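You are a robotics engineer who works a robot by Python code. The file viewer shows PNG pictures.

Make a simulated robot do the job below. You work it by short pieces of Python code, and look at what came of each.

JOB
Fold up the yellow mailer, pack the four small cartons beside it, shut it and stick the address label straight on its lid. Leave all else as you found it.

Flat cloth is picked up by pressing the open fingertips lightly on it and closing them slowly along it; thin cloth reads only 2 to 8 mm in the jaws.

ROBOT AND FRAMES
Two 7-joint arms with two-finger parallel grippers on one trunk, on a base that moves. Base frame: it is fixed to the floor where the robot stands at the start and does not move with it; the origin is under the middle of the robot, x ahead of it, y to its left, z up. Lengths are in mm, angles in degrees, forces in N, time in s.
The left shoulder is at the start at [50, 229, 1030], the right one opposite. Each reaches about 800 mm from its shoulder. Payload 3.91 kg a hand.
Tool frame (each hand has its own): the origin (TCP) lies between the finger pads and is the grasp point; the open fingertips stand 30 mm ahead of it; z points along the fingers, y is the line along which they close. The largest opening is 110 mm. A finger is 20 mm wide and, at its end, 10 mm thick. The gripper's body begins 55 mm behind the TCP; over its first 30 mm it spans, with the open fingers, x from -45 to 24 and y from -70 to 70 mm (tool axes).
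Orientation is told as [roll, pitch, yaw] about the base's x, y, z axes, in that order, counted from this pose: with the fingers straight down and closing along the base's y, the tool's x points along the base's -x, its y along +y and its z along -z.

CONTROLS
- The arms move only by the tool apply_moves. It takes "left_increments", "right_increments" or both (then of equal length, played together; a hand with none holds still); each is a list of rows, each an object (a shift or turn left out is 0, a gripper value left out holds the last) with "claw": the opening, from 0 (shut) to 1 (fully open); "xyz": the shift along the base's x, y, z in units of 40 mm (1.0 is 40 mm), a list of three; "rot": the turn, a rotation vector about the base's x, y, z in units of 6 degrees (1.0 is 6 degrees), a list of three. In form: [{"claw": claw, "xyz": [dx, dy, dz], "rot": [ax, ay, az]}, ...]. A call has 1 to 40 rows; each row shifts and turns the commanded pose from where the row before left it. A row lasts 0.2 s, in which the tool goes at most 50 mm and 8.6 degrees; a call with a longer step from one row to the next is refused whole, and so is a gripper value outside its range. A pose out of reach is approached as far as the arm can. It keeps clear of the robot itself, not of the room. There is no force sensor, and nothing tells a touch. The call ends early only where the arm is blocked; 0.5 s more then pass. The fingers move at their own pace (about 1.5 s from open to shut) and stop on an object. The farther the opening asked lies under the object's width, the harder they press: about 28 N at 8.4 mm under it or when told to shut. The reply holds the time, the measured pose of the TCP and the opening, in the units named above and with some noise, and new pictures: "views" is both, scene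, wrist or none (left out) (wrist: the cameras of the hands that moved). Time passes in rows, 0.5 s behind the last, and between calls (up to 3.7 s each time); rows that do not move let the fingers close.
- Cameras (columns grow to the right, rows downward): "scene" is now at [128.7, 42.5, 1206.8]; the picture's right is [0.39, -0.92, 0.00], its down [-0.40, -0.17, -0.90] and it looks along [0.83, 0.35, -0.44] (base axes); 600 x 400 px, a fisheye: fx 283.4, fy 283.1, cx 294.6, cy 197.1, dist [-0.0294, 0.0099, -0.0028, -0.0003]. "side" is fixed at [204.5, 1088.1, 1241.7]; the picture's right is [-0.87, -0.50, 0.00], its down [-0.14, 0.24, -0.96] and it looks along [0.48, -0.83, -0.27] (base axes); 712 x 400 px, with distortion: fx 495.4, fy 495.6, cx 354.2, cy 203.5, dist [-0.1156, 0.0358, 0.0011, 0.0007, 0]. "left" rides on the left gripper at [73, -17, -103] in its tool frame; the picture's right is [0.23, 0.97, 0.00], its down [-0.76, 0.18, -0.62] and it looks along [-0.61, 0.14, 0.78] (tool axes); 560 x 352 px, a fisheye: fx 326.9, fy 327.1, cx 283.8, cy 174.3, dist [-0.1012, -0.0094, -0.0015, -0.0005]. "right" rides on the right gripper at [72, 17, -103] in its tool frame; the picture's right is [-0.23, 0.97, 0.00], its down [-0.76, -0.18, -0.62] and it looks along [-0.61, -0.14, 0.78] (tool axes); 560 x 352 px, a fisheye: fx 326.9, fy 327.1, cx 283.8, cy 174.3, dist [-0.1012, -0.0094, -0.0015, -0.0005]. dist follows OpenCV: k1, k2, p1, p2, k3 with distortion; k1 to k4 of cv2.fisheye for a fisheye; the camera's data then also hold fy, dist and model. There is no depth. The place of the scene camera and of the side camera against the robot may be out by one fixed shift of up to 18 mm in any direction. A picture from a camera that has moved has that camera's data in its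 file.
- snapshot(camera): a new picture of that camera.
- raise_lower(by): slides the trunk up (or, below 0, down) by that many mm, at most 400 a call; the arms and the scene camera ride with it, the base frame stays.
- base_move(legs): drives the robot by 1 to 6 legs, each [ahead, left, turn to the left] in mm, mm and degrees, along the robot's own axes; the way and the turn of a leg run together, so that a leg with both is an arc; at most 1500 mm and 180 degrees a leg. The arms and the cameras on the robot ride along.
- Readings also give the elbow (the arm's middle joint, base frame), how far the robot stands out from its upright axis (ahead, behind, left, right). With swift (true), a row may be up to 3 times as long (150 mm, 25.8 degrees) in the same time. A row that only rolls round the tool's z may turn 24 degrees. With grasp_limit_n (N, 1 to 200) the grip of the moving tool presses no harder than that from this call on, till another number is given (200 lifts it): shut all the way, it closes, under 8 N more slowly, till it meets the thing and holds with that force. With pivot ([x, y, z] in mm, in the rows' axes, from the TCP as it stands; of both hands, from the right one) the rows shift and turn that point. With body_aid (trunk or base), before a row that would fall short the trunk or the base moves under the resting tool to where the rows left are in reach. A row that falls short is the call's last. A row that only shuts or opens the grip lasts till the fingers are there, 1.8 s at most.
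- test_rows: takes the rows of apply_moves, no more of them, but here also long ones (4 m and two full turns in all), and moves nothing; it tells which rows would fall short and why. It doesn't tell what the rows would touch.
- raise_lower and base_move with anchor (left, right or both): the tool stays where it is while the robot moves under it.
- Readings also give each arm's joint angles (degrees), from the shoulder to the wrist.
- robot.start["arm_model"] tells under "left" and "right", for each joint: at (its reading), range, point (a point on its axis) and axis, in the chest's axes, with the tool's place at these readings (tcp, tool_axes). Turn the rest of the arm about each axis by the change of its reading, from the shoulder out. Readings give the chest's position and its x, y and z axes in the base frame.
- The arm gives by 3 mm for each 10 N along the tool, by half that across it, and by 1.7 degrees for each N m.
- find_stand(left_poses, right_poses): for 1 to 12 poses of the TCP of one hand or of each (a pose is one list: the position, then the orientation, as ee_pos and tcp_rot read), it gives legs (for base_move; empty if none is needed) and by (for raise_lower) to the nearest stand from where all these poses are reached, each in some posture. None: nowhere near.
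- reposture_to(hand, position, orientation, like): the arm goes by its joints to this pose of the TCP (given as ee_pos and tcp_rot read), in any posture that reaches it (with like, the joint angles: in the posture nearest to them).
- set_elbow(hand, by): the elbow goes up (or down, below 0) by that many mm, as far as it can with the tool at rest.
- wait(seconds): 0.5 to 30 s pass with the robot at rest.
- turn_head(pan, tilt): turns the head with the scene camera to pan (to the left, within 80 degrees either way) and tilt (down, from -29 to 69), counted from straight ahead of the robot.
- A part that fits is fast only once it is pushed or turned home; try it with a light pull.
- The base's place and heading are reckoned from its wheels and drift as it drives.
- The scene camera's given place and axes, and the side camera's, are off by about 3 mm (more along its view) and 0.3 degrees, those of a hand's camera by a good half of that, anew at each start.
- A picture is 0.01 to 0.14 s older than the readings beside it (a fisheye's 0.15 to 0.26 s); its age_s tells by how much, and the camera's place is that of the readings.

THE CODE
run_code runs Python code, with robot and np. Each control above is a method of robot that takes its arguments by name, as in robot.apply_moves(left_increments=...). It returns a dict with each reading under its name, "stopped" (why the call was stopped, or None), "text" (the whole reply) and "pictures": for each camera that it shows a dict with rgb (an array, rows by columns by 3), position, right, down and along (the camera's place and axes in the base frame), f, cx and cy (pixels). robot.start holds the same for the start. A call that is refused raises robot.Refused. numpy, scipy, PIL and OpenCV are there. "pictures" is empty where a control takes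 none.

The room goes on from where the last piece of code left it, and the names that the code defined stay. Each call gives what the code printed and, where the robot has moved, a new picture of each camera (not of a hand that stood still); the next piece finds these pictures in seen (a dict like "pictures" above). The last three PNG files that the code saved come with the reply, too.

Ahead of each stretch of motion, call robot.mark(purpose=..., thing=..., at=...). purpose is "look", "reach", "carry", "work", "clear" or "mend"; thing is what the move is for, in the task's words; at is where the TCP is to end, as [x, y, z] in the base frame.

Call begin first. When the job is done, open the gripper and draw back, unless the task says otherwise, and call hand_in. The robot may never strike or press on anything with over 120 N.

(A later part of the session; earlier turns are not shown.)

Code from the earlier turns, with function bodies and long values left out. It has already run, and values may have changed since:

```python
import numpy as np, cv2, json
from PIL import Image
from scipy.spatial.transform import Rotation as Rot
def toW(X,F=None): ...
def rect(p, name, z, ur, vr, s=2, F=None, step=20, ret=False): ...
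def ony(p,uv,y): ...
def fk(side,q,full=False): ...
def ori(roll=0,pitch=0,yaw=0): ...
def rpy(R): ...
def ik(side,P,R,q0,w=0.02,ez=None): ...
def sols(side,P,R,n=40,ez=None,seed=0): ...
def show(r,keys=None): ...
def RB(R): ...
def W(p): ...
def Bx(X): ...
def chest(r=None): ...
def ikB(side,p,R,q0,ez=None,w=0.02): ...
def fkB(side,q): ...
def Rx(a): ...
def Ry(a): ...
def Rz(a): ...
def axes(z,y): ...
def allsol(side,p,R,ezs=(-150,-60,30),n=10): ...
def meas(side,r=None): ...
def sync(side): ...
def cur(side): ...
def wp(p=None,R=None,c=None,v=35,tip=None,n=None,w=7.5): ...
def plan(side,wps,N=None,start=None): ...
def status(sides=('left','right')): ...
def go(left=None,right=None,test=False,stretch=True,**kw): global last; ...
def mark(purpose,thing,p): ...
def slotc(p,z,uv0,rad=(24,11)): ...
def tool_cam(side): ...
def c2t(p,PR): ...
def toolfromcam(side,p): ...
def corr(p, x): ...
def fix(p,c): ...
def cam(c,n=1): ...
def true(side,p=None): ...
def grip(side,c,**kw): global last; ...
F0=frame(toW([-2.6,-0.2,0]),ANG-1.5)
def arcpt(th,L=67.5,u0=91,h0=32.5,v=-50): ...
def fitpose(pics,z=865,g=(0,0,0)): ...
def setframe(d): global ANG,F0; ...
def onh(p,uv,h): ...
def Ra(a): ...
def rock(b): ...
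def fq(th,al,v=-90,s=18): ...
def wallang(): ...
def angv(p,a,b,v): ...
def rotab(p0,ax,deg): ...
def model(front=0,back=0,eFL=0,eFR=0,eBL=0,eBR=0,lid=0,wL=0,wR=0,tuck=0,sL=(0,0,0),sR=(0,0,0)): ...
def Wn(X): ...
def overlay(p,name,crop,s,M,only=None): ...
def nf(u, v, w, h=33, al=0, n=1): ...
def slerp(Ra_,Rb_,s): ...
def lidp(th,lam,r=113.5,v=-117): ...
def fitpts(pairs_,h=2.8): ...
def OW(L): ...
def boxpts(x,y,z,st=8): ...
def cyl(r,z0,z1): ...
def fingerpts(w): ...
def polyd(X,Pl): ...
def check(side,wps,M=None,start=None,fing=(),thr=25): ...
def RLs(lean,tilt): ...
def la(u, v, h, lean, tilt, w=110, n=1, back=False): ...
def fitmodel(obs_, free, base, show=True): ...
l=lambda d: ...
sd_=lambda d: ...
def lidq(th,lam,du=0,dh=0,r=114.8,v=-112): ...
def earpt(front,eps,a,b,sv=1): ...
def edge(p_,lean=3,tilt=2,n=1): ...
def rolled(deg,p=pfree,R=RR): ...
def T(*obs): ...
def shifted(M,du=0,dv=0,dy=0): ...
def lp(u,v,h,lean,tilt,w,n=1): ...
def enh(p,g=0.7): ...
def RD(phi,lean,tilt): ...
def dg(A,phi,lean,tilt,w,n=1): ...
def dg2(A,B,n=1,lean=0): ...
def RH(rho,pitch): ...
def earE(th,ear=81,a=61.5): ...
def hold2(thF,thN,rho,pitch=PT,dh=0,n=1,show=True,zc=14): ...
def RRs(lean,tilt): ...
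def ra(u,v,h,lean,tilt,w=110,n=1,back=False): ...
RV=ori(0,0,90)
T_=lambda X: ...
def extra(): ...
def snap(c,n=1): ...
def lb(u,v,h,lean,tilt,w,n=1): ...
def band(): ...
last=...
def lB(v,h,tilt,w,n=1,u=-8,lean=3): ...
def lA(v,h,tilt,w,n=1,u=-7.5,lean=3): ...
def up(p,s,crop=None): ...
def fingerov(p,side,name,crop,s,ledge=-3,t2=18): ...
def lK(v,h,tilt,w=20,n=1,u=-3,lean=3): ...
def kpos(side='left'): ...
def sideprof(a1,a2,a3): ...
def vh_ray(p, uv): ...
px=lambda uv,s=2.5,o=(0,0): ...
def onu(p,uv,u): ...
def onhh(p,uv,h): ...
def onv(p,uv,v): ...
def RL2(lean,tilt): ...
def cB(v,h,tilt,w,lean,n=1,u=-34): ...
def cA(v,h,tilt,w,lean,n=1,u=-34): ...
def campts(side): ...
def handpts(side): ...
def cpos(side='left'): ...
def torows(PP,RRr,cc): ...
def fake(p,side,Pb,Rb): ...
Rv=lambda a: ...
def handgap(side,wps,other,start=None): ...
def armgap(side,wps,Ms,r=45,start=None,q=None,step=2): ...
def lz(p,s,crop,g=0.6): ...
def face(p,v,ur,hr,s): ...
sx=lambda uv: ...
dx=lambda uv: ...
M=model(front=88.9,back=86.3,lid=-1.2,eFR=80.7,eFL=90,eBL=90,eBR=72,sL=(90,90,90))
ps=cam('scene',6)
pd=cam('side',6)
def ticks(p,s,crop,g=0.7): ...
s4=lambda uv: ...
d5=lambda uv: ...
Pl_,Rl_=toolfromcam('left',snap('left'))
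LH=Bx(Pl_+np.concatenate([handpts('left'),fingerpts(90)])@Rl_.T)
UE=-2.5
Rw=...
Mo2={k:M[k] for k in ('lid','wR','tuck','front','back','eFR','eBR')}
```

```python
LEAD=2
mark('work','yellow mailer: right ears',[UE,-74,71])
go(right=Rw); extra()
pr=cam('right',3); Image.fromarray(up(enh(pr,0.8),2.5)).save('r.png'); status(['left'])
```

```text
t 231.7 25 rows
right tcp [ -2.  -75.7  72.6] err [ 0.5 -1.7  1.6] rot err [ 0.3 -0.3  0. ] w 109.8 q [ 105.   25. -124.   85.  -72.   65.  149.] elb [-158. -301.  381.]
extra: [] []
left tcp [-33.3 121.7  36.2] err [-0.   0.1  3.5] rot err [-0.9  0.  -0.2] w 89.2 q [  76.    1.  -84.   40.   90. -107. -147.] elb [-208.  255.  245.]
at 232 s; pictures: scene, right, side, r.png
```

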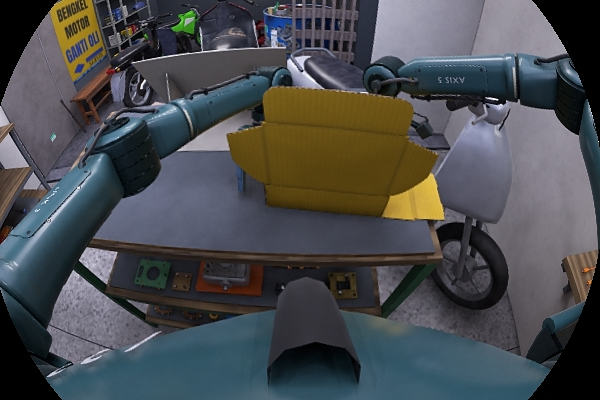

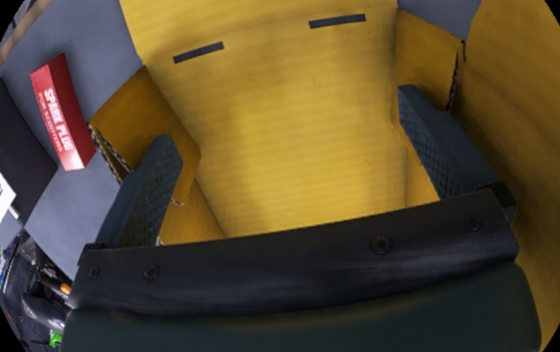

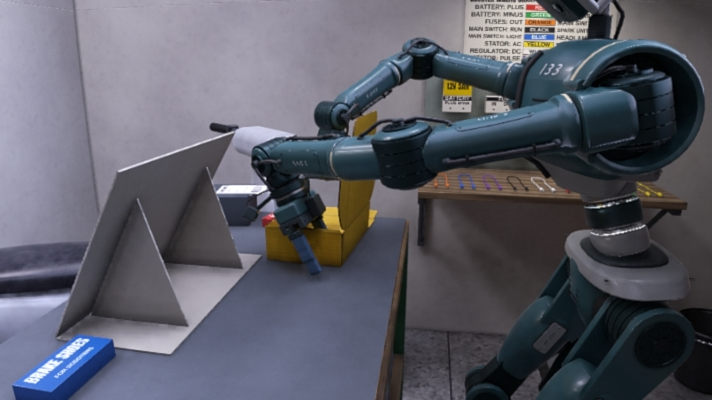

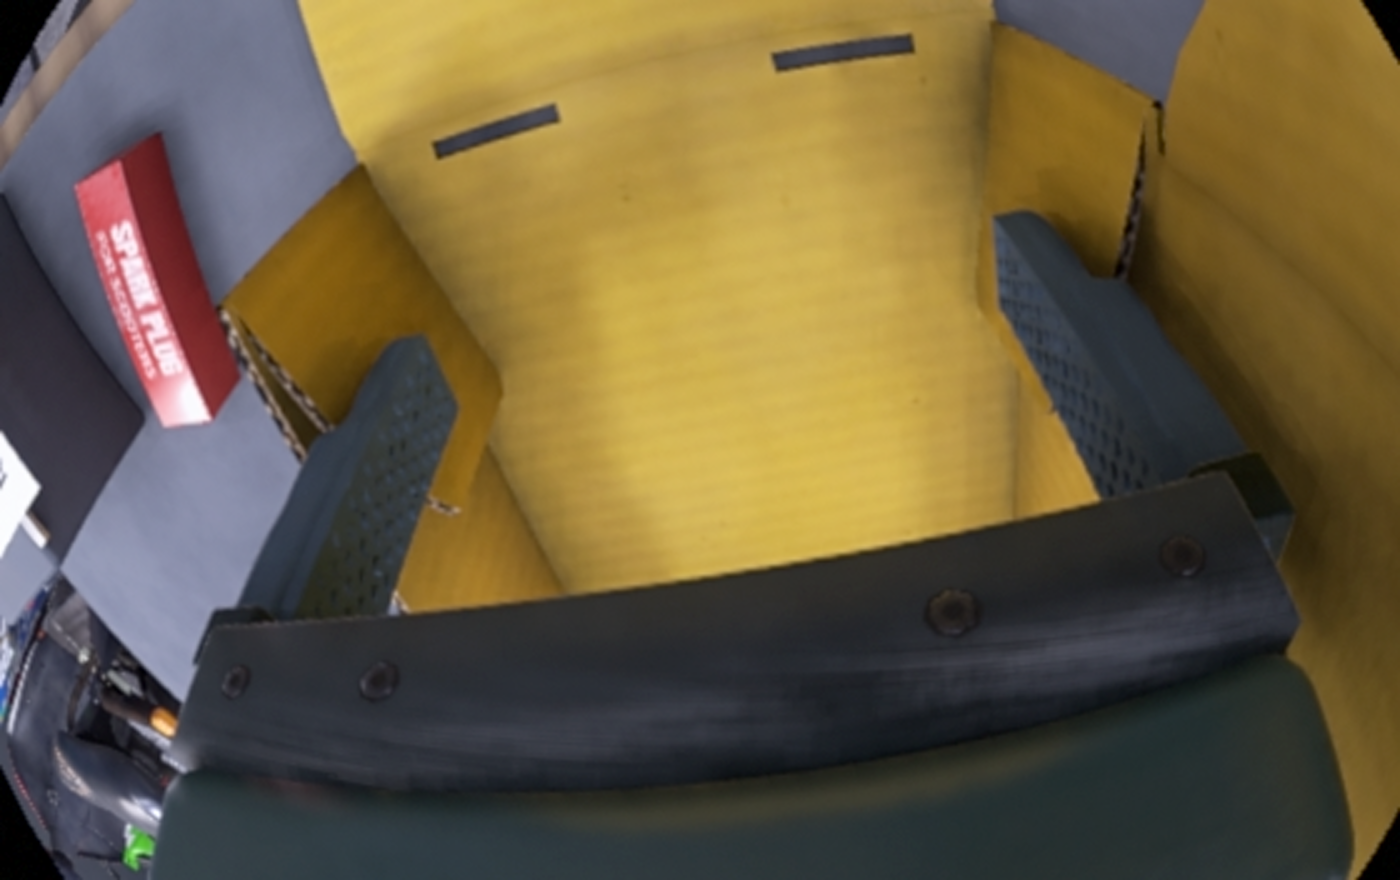

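```python
def RR2(lean,tilt): return Rx(tilt)@Ry(lean)@ori(0,0,180)
RO=np.array([-1,1,-2.])
def rK(V,h,tilt,w,lean,n=1,u=-38): return wp(np.array([u,-V,h])+RO,RR2(lean,tilt),c=w,tip=[10,-w/2-10,30],n=n)   # back corner of the inner fingertip
def rA(V,h,tilt,w,lean,n=1,u=-38): return wp(np.array([u,-V,h])+RO,RR2(lean,tilt),c=w,tip=[10,-w/2,30],n=n)
def rB(V,h,tilt,w,lean,n=1,u=-38): return wp(np.array([u,-V,h])+RO,RR2(lean,tilt),c=w,tip=[10,w/2,30],n=n)
R1=[wp([UE,-80,80],c=85,n=2),wp([UE+3,-92,112],c=60,n=2.5),wp([0,-170,120],slerp(RV,RR2(14,30),0.42),c=46,n=5.5),rK(250,55,40,46,16,7,-34),rK(274,14,48,46,18,2.5),rK(274,12,48,46,18,1.5)]
R2=[rK(272,-13,48,46,18,1.5),rK(250,-16,48,46,18,1.5),rK(246.5,-6,48,46,18,1),rK(241.6,27,48,46,18,2),rK(226.6,60,47,46,18,2),rK(200,90.5,45,46,18,2),rK(165.5,110.5,43,46,18,2),rK(127.7,116,41,46,19,2),rK(96,110,39,46,20,2),rK(76.5,99,36,46,21,1.6),rK(67.5,85,27,46,22,1.6),rB(117,59,14,44,23,2),rB(117,59,13,44,23,1.5)]
R3=[rA(74,61,1,43,24,2),rA(80,49,0,36.5,24,2),rA(88,39.5,0,28,25,2),rA(98,33,0,19,26,2),rA(104,26,-1,13,28,2),rA(108.5,13,-4,11,32,2.5),rA(108.5,-4,-4,11,32.5,3)]
Mo2={k:M[k] for k in ('lid','wR','tuck','front','back')}; Mo2['flat']=M['iR']
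e=check('right',R1,Mo2,fing=('front','back','flat','wR'),thr=30); del Mo2['flat']
e2=check('right',R2,Mo2,fing=('back','wR'),start=e,thr=30); e3=check('right',R3,Mo2,fing=('back','wR'),start=e2,thr=30)
handgap('right',R1+R2+R3,LH); q_=armgap('right',R1,Mo2,r=38); q_=armgap('right',R2,Mo2,r=38,start=e,q=q_); q_=armgap('right',R3,Mo2,r=38,start=e2,q=q_)
go(right=R1+R2+R3,test=True);
```

```text
right 21 rows {'lid': (10.3, 0), 'wR': (10.9, 1), 'f:wR': (19.6, 1), 'tuck': (17.8, 6), 'f:front': (6.0, 0), 'f:back': (4.8, 0), 'f:flat': (18.2, 21), 'hmin': (-15.3, 21), 'f:hmin': (-39.0, 21)}
right 23 rows {'wR': (29.5, 17), 'f:wR': (23.4, 16), 'f:back': (21.0, 21), 'hmin': (-43.3, 3), 'f:hmin': (-67.0, 3)}
right 16 rows {'f:wR': (23.4, 2), 'front': (11.2, 16), 'f:back': (17.9, 16), 'hmin': (52.0, 16), 'f:hmin': (-6.7, 16)}
gap to other hand 72.2 47
forearm {'tuck': (30.2, 0)} q end [  73.   58. -103.   56.  -35.   86.  -17.]
forearm {} q end [  97.   33. -112.   78.  -54.   81.   40.]
forearm {} q end [  89.   19. -119.   58.  -55.   93.   40.]
60 rows; every row is in reach
at 232 s; pictures: scene, side
```

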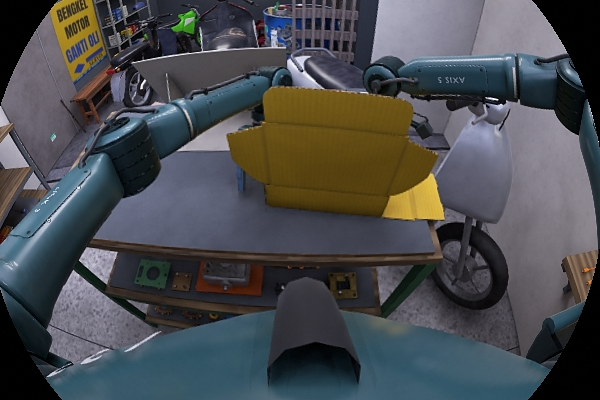

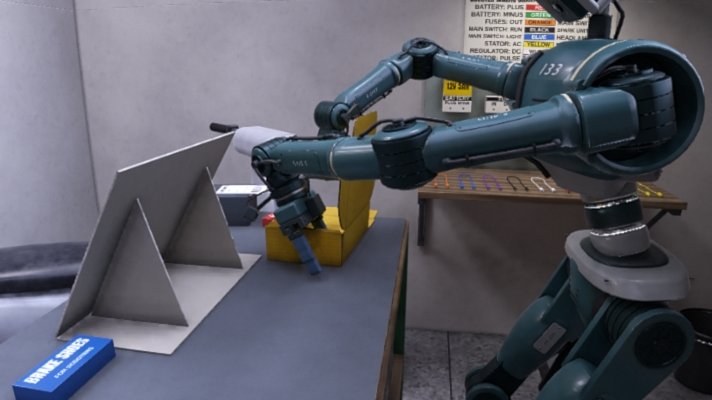

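```python
LEAD=1
mark('reach','yellow mailer: right side wall',[-38,-318,10])
go(right=R1); extra()
def rpos():
    P,R=toolfromcam('right',snap('right')); w=last['right_width']
    print('inner back',Bx(P+R@np.array([10,-w/2-10,30])),'inner pad',Bx(P+R@np.array([10,-w/2,30])),'outer pad',Bx(P+R@np.array([10,w/2,30])),'rail',Bx(P+R@np.array([24,0,-55])),'y',np.round(F0[1]@R[:,1],3),'w',w)
rpos()
pr=cam('right',4); pl=cam('left',3)
M=model(front=88.9,back=86.3,lid=-1.2,eFR=88,eFL=90,eBL=90,eBR=88,sL=(90,90,90))
overlay(enh(pr),'r.png',np.array([0,0,560,260]),2.6,M,only=('base','front','back','eFR','eBR','iR','oR'))
```

```text
Traceback (most recent call last):
  File "code154", line 3, in <module>
    go(right=R1); extra()
    ~~^^^^^^^^^^
  File "code13", line 55, in go
    last=robot.apply_moves(**{s+'_increments':r[i:i+40] for s,r in rows.items()},**kw)
Refused: row 11 steps farther than a row can; nothing moved
at 232 s; pictures: scene, side
```

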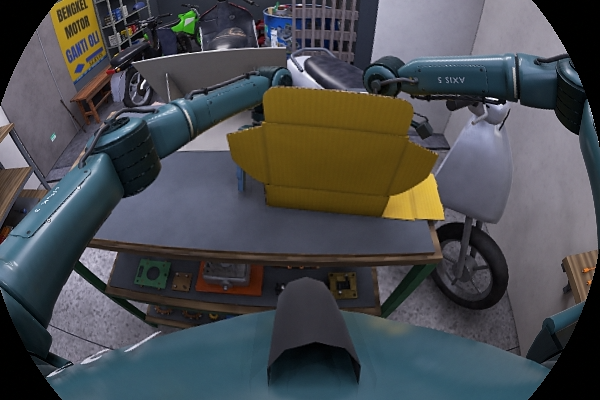

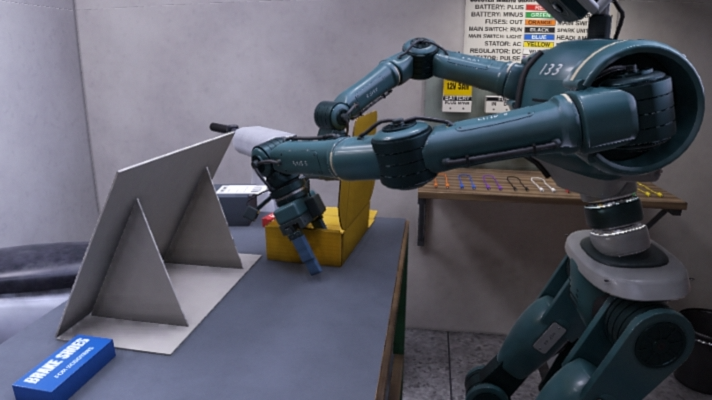

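```python
_plan0=plan
def plan(side,wps,N=None,start=None):
    PP,RRr,cc=_plan0(side,wps,N,start)
    while True:
        a=max(np.degrees(Rot.from_matrix(RRr[i+1]@RRr[i].T).magnitude()) for i in range(len(RRr)-1))
        if a<8.5: return PP,RRr,cc
        PP,RRr,cc=_plan0(side,wps,len(PP),start)
R1[3]['n']=7.8
mark('reach','yellow mailer: right side wall',[-38,-318,10])
go(right=R1); extra()
def rpos():
    P,R=toolfromcam('right',snap('right')); w=last['right_width']
    print('inner back',Bx(P+R@np.array([10,-w/2-10,30])),'inner pad',Bx(P+R@np.array([10,-w/2,30])),'outer pad',Bx(P+R@np.array([10,w/2,30])),'rail',Bx(P+R@np.array([24,0,-55])),'y',np.round(F0[1]@R[:,1],3),'w',w)
rpos()
pr=cam('right',4); pl=cam('left',3)
M=model(front=88.9,back=86.3,lid=-1.2,eFR=88,eFL=90,eBL=90,eBR=88,sL=(90,90,90))
overlay(enh(pr),'r.png',np.array([0,0,560,260]),2.6,M,only=('base','front','back','eFR','eBR','iR','oR'))
```

```text
t 236.4 22 rows
right tcp [ -39.  -321.7    7. ] err [ 0.2 -3.1  0.4] rot err [0.6 0.1 0.4] w 45.8 q [  74.   58. -104.   55.  -34.   87.  -18.] elb [-247. -454.  258.]
extra: [] []
inner back [ -40.1 -275.3   11.7] inner pad [ -40.1 -281.9    4.2] outer pad [ -40.  -312.2  -30.1] rail [   0.  -354.2   37.5] y [ 0.  -0.7 -0.8] w 45.8
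at 236 s; pictures: scene, right, side, r.png
```

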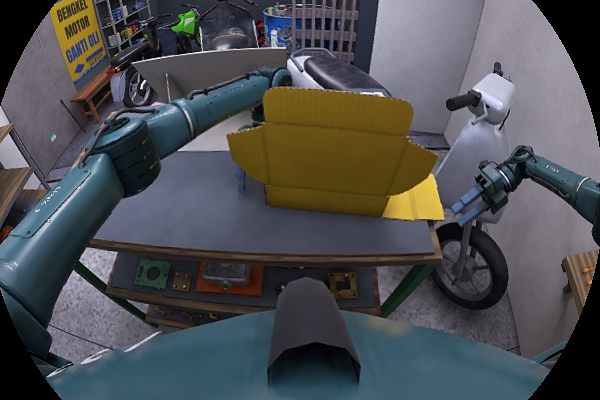

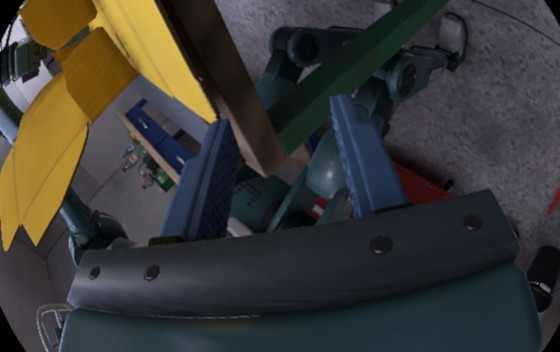

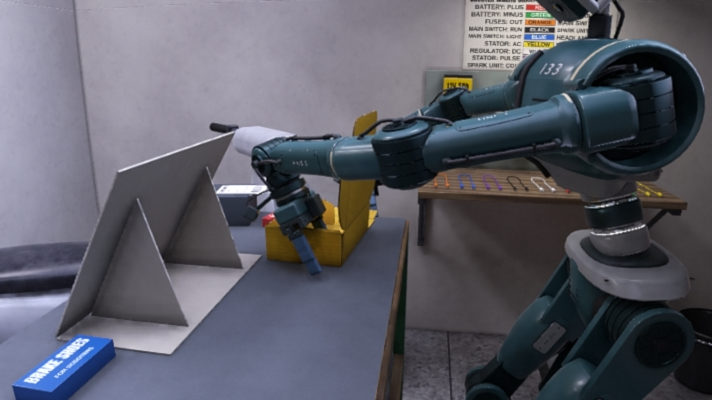

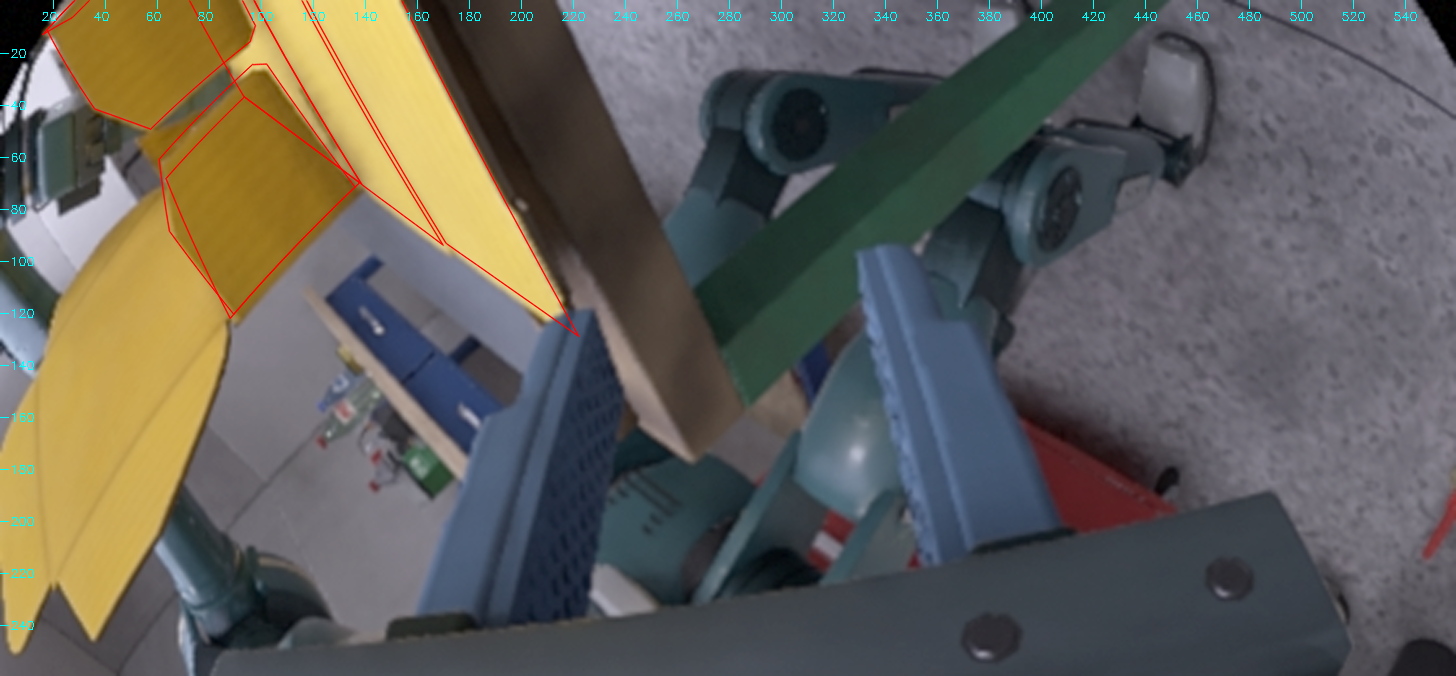

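```python
RO=np.array([-0.5,2,-1.])
R2a=[rK(272,-13,48,46,18,1.5),rK(250,-16,48,46,18,1.5),rK(246,-6,48,46,18,1),rK(241,27,48,46,18,2),rK(226,60,47,46,18,2),rK(200,90.5,45,46,18,2),rK(165.5,110.5,43,46,18,2.3),rK(160,112,43,46,18,1)]
mark('work','yellow mailer: right side wall',[-38,-205,105])
go(right=R2a); extra(); rpos()
pr=cam('right',4); ps=cam('scene',3); pd=cam('side',3)
Image.fromarray(up(enh(pr),2.5)).save('r.png'); Image.fromarray(ticks(ps,5,(300,70,520,240))).save('s.png'); status(['left'])
```

```text
t 239.5 14 rows
right tcp [ -37.1 -205.6  111.1] err [ 1.7 -1.9 -0.5] rot err [ 0.8 -0.1  0.3] w 45.7 q [  90.   59. -104.   81.  -40.   78.   10.] elb [-242. -454.  313.]
extra: [] []
inner back [ -39.  -160.7  112.2] inner pad [ -38.9 -167.9  105.3] outer pad [ -38.8 -201.    73.8] rail [   0.8 -237.1  145. ] y [ 0.  -0.7 -0.7] w 45.7
left tcp [-33.2 121.6  36.2] err [0.  0.  3.5] rot err [-0.9  0.  -0.2] w 89.2 q [  76.    1.  -84.   40.   90. -107. -147.] elb [-208.  257.  245.]
at 240 s; pictures: scene, right, side, r.png, s.png
```

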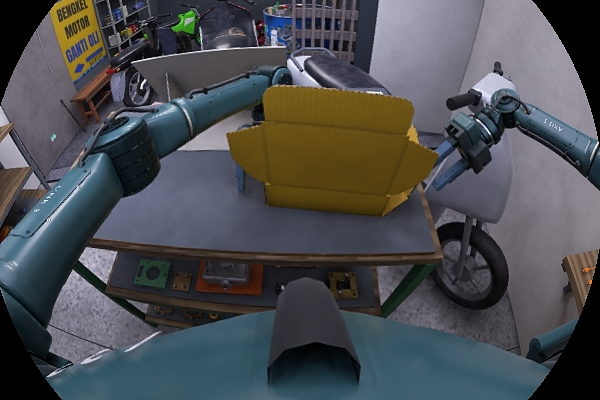

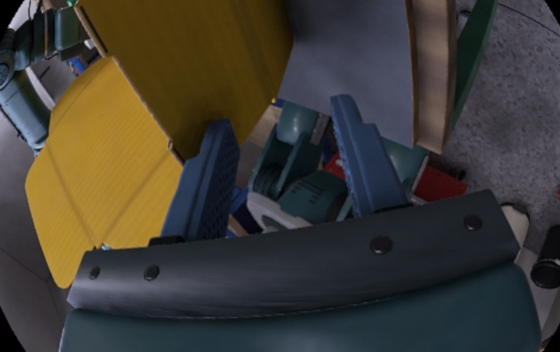

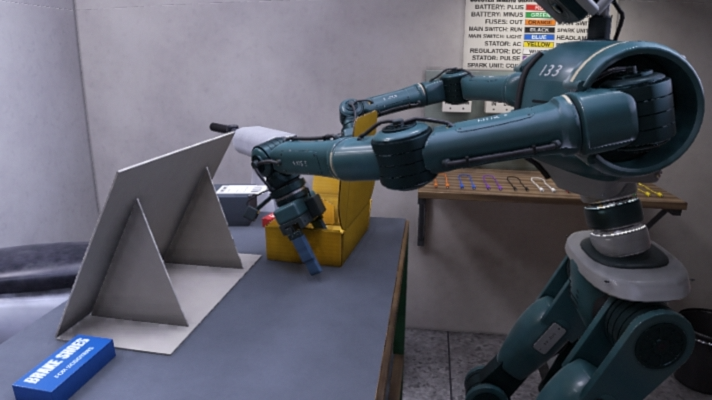

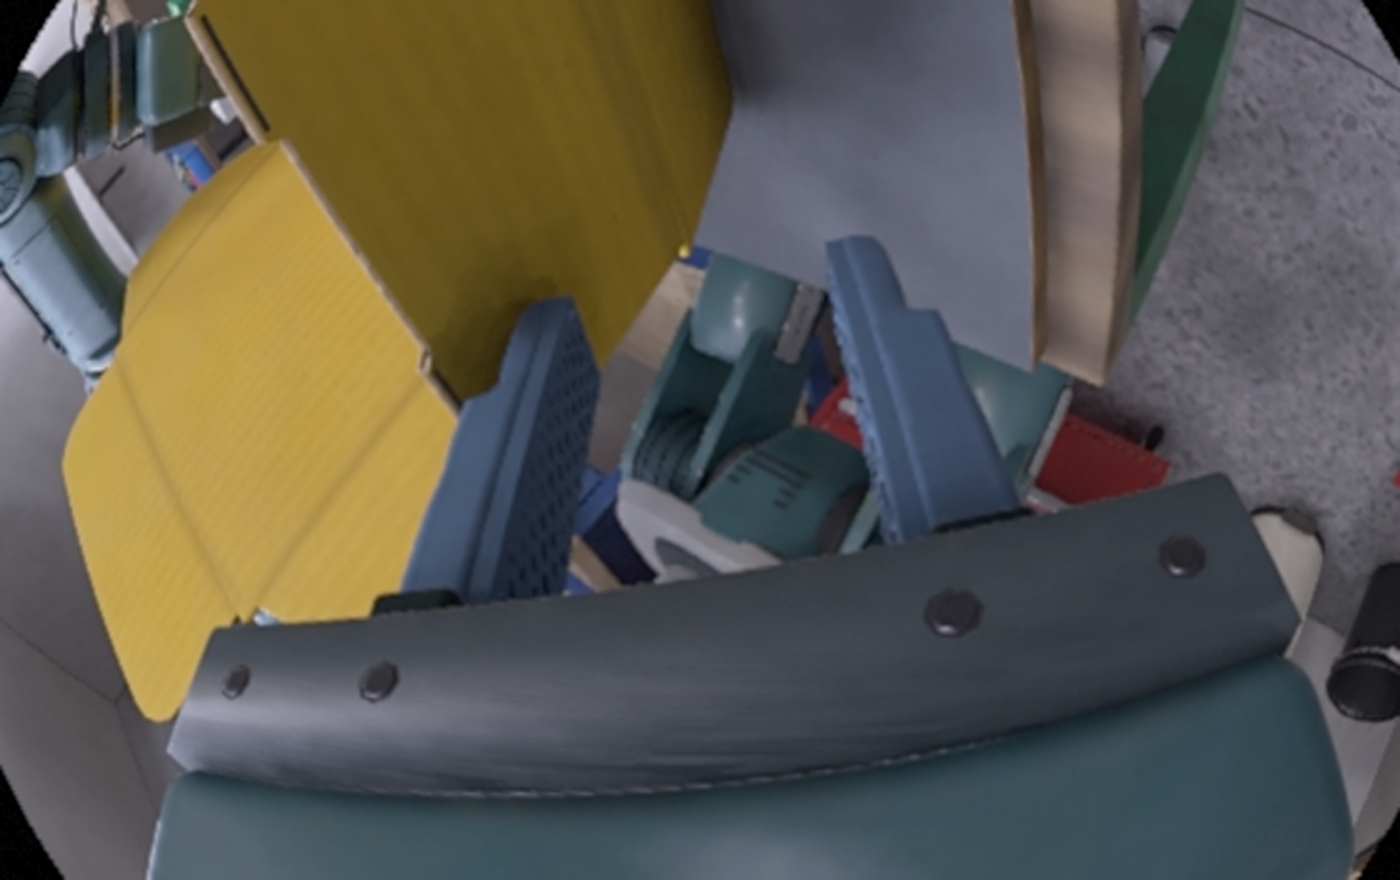

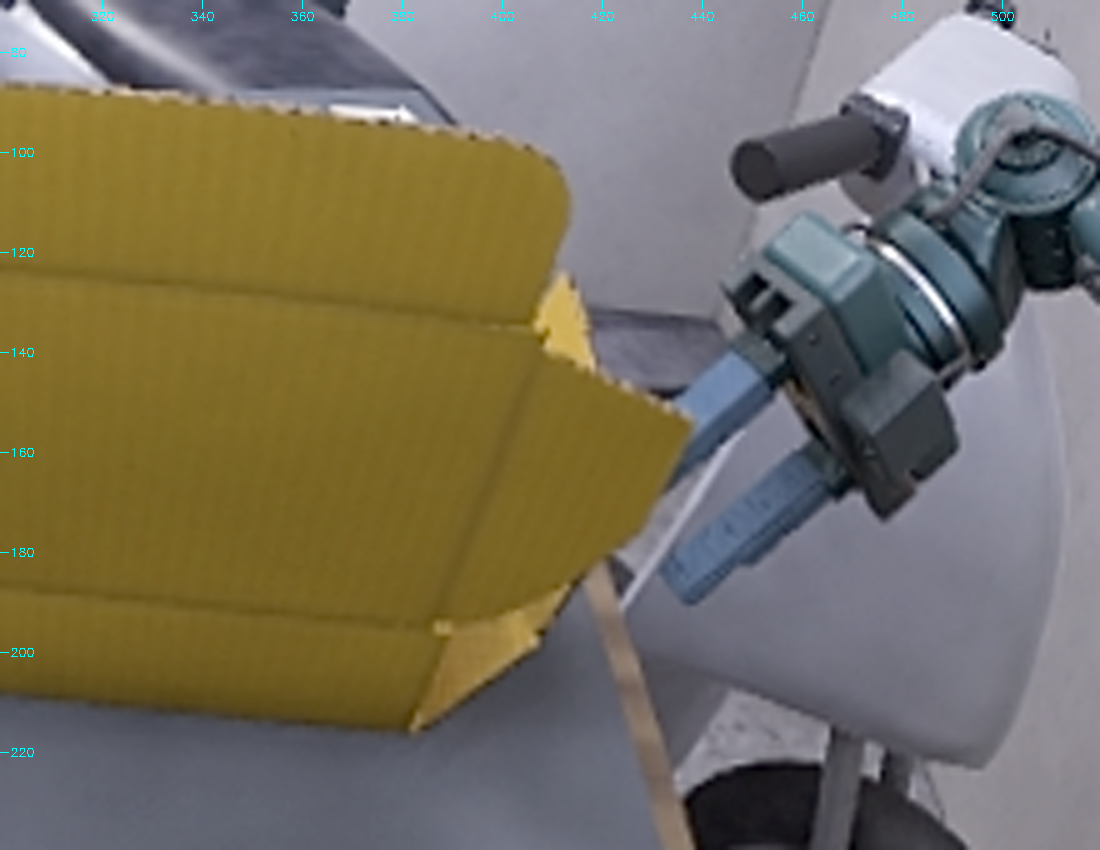

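```python
print('hinge2',onu(pr,px((686,252)),-74),'foot',onu(pr,px((735,92)),-74),'tab',onu(pr,px((268,138)),24),onu(pr,px((425,362)),-24))
print(onu(ps,px((540,641),5,(300,70)),-74))
R2b=[rK(127.7,116,41,46,19,2.2),rK(96,110,39,46,20,2),rK(76.5,99,36,46,21,1.6),rK(67.5,85,27,46,22,1.6),rB(117,59,15,44,23,2),rB(117,59,13,44,23,1.5)]
```

```text
hinge2 [ -74.  -150.2   64.9] foot [ -74.  -116.     1.6] tab [  24.  -165.1  135.1] [ -24.  -169.6  135.8]
[ -74.  -149.5   65.3]
at 240 s; pictures: none, as the robot has not moved
```

```python
mark('work','yellow mailer: right side wall',[-35,-103,92])
go(right=R2b); extra(); rpos()
pr=cam('right',4); pd=cam('side',3)
Image.fromarray(up(enh(pr),2.5)).save('r.png'); status(['left'])
```

```text
t 242.1 11 rows
right tcp [ -34.3 -104.5   95.4] err [ 1.7 -3.9  1.7] rot err [0.3 0.2 0.4] w 45.3 q [  98.   34. -113.   77.  -53.   81.   39.] elb [-166. -343.  343.]
extra: [] []
inner back [-39.7 -64.3  72.9] inner pad [-39.6 -74.   70.6] outer pad [ -39.4 -118.1   60.2] rail [   6.8 -112.5  136.2] y [ 0.  -1.  -0.2] w 45.3
left tcp [-33.3 121.5  36.2] err [ 0.  -0.1  3.5] rot err [-0.8  0.  -0.1] w 89.2 q [  76.    1.  -84.   40.   90. -107. -147.] elb [-211.  255.  245.]
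at 242 s; pictures: scene, right, side, r.png
```

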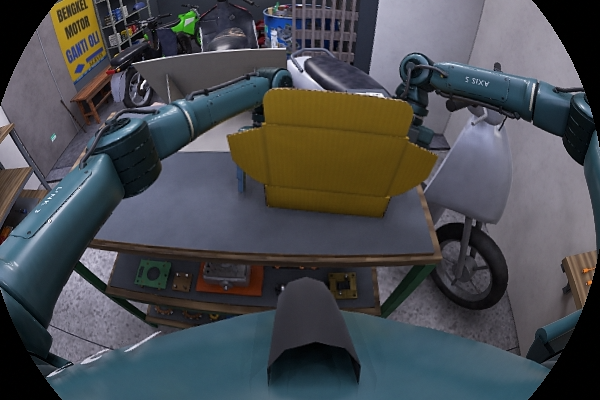

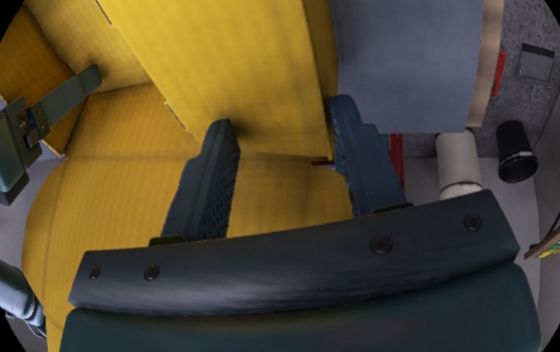

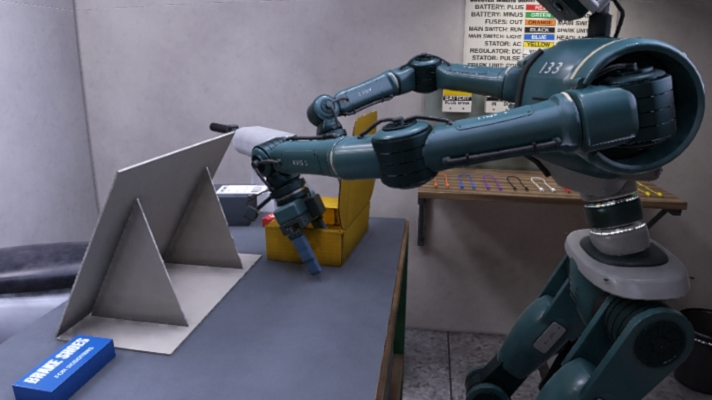

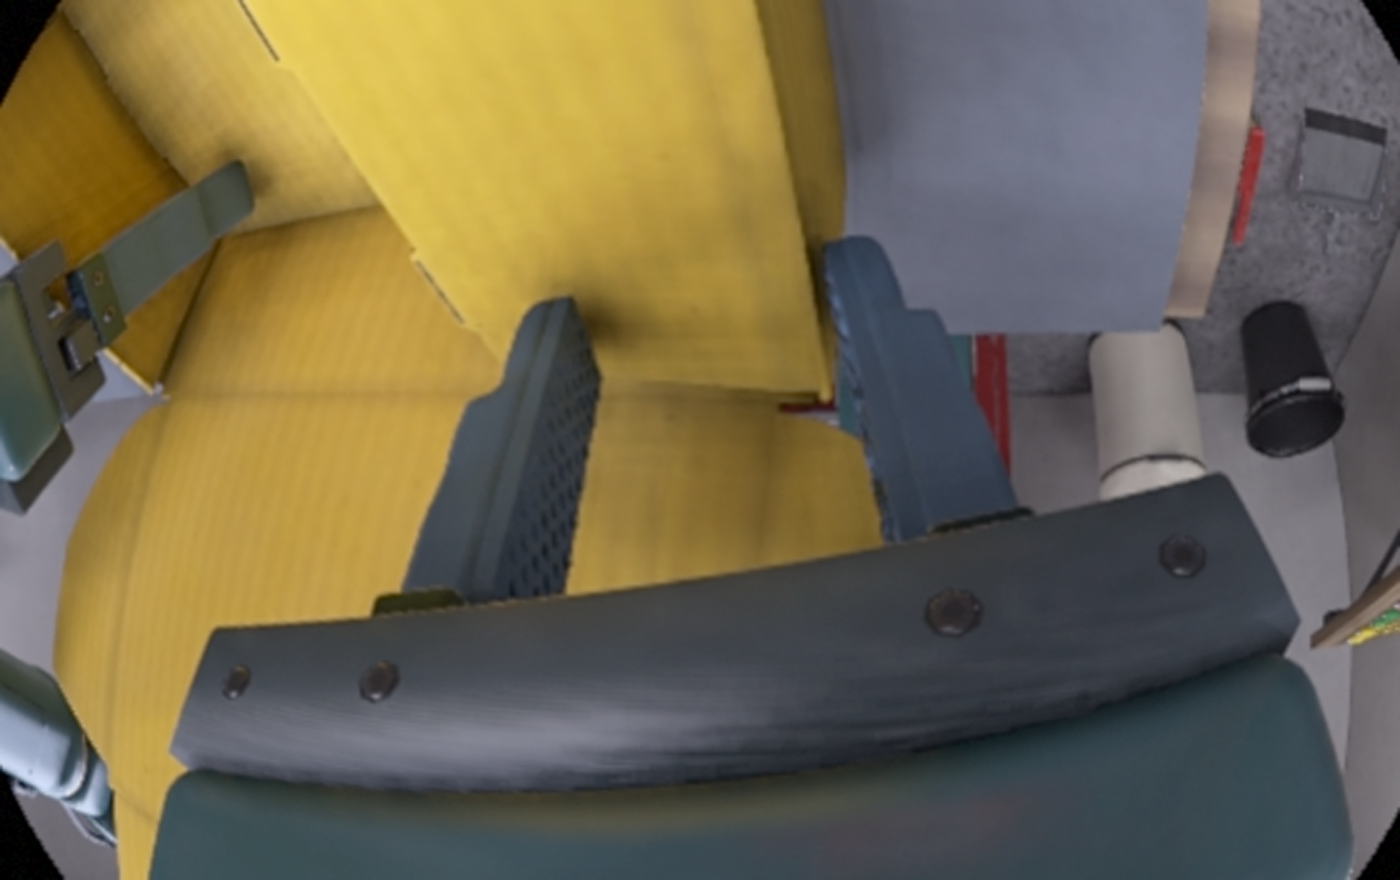

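```python
for uv in [(823,0),(838,100),(846,190),(755,0),(785,150),(812,300)]:
    c,r=vh_ray(pr,px(uv)); print(uv,[round(float(c[0]+r[0]/r[1]*(h-c[1])),1) for h in (75,70,1)])
print(onu(pr,px((826,398)),-74))
```

```text
(823, 0) [-126.1, -125.6, -118.4]
(838, 100) [-126.1, -125.6, -118.4]
(846, 190) [-125.7, -125.1, -117.5]
(755, 0) [-118.4, -117.4, -103.5]
(785, 150) [-118.2, -117.1, -103.0]
(812, 300) [-118.0, -117.0, -102.7]
[ -74.  -117.2   72.9]
at 242 s; pictures: none, as the robot has not moved
```

```python
RO=np.array([-1.5,1.5,-1.7]); LEAD=2
R3=[rA(74,61,1,43,24,2),rA(80,49,0,36.5,24,2),rA(88,39.5,0,28,25,2),rA(98,33,0,19,26,2),rA(103.5,26,-1,14,28,2),rA(108,14,-4,11,32,2.5),rA(108,13,-4,11,32,1.5)]
mark('work','yellow mailer: right inner wall',[-31,-112,43])
go(right=R3); extra(); rpos()
pr=cam('right',4); pl=cam('left',3)
Image.fromarray(up(enh(pr),2.5)).save('r.png'); Image.fromarray(up(enh(pl),2.5)).save('l.png'); status(['left'])
```

```text
t 245.1 14 rows
right tcp [ -29.8 -107.8   64.8] err [ 2.3  2.  22.5] rot err [ 2.6  0.3 -0. ] w 20.0 q [  94.   21. -119.   60.  -51.   94.   39.] elb [-147. -280.  327.]
extra: [] []
inner back [-38.  -90.2  34.2] inner pad [ -38.  -100.2   34.4] outer pad [ -38.1 -120.2   34.9] rail [  19.2 -109.1   99. ] y [-0. -1.  0.] w 20.0
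left tcp [-33.5 122.3  34.7] err [-0.2  0.7  2. ] rot err [-0.7 -0.6  0.3] w 89.3 q [  76.    1.  -84.   40.   90. -107. -146.] elb [-212.  255.  243.]
at 245 s; pictures: scene, right, side, r.png, l.png
```

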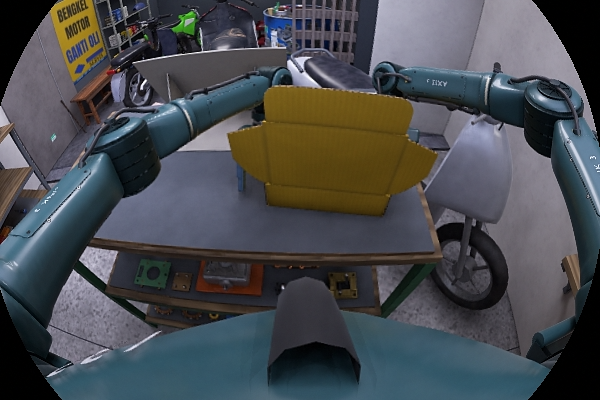

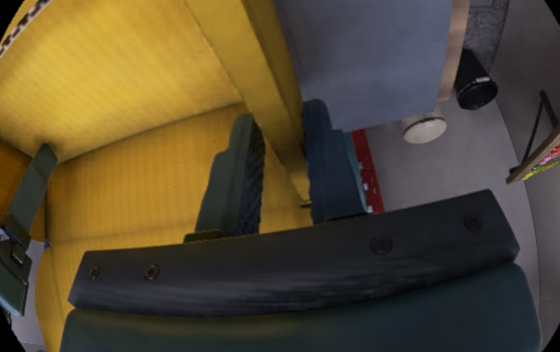

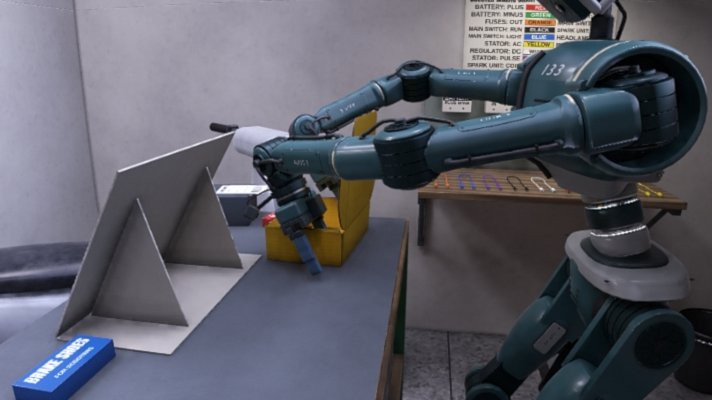

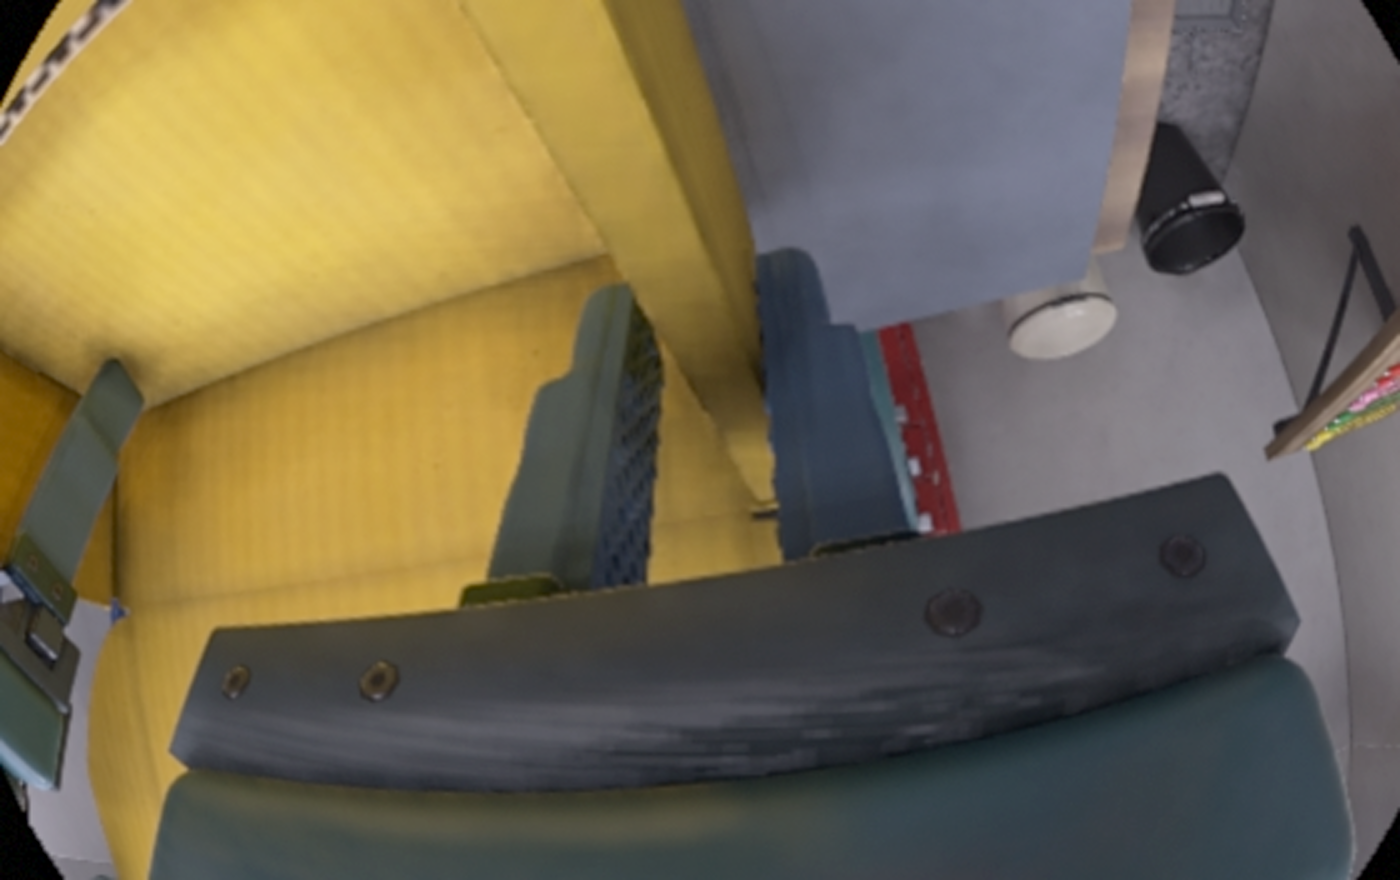

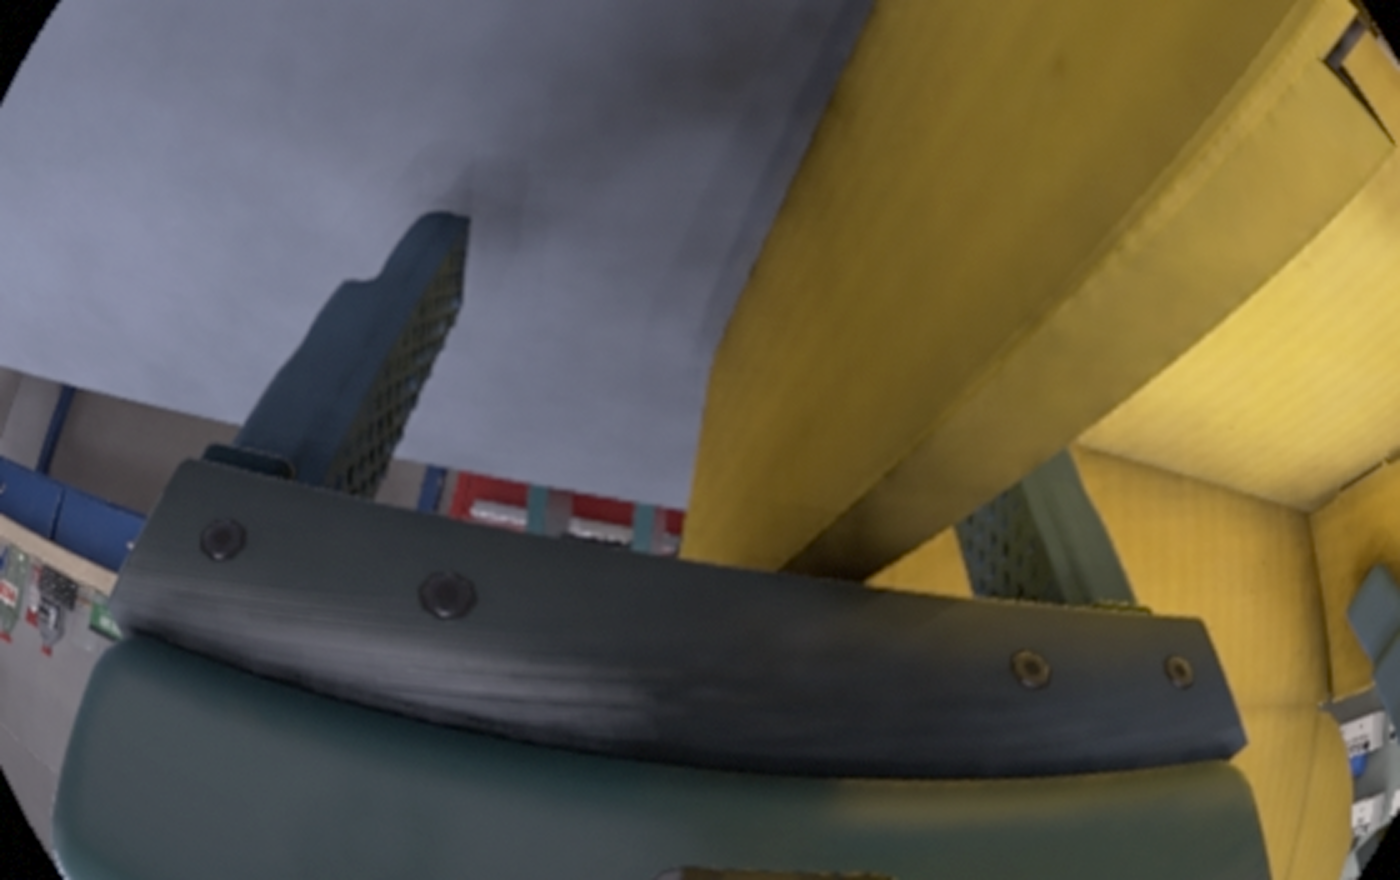

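```python
mark('mend','yellow mailer: right inner wall',[-31,-111,68])
go(right=[rA(105,36,-3,11,32,2.5),rA(106.5,38,-4,11,32,2),rA(106.5,38,-4,11,32,2)]); extra(); rpos()
pr=cam('right',4); pl=cam('left',8)
Image.fromarray(up(enh(pr),2.5)).save('r.png'); Image.fromarray(lz(pl,10,(490,150,560,250),0.8)).save('l.png'); status(['left'])
```

```text
t 246.6 7 rows
right tcp [ -31.  -108.3   68.6] err [1.  0.  1.3] rot err [ 2.3  0.1 -0.1] w 18.8 q [  95.   21. -119.   62.  -52.   94.   40.] elb [-143. -283.  330.]
extra: [] []
inner back [-37.8 -90.2  38.1] inner pad [ -37.8 -100.2   38.4] outer pad [ -37.9 -119.    39. ] rail [  19.4 -107.9  103.1] y [-0. -1.  0.] w 18.8
left tcp [-32.  121.   34.5] err [ 1.3 -0.6  1.8] rot err [-1.   0.1 -0.1] w 89.1 q [  76.    1.  -84.   40.   90. -107. -147.] elb [-208.  254.  243.]
at 247 s; pictures: scene, right, side, r.png, l.png
```

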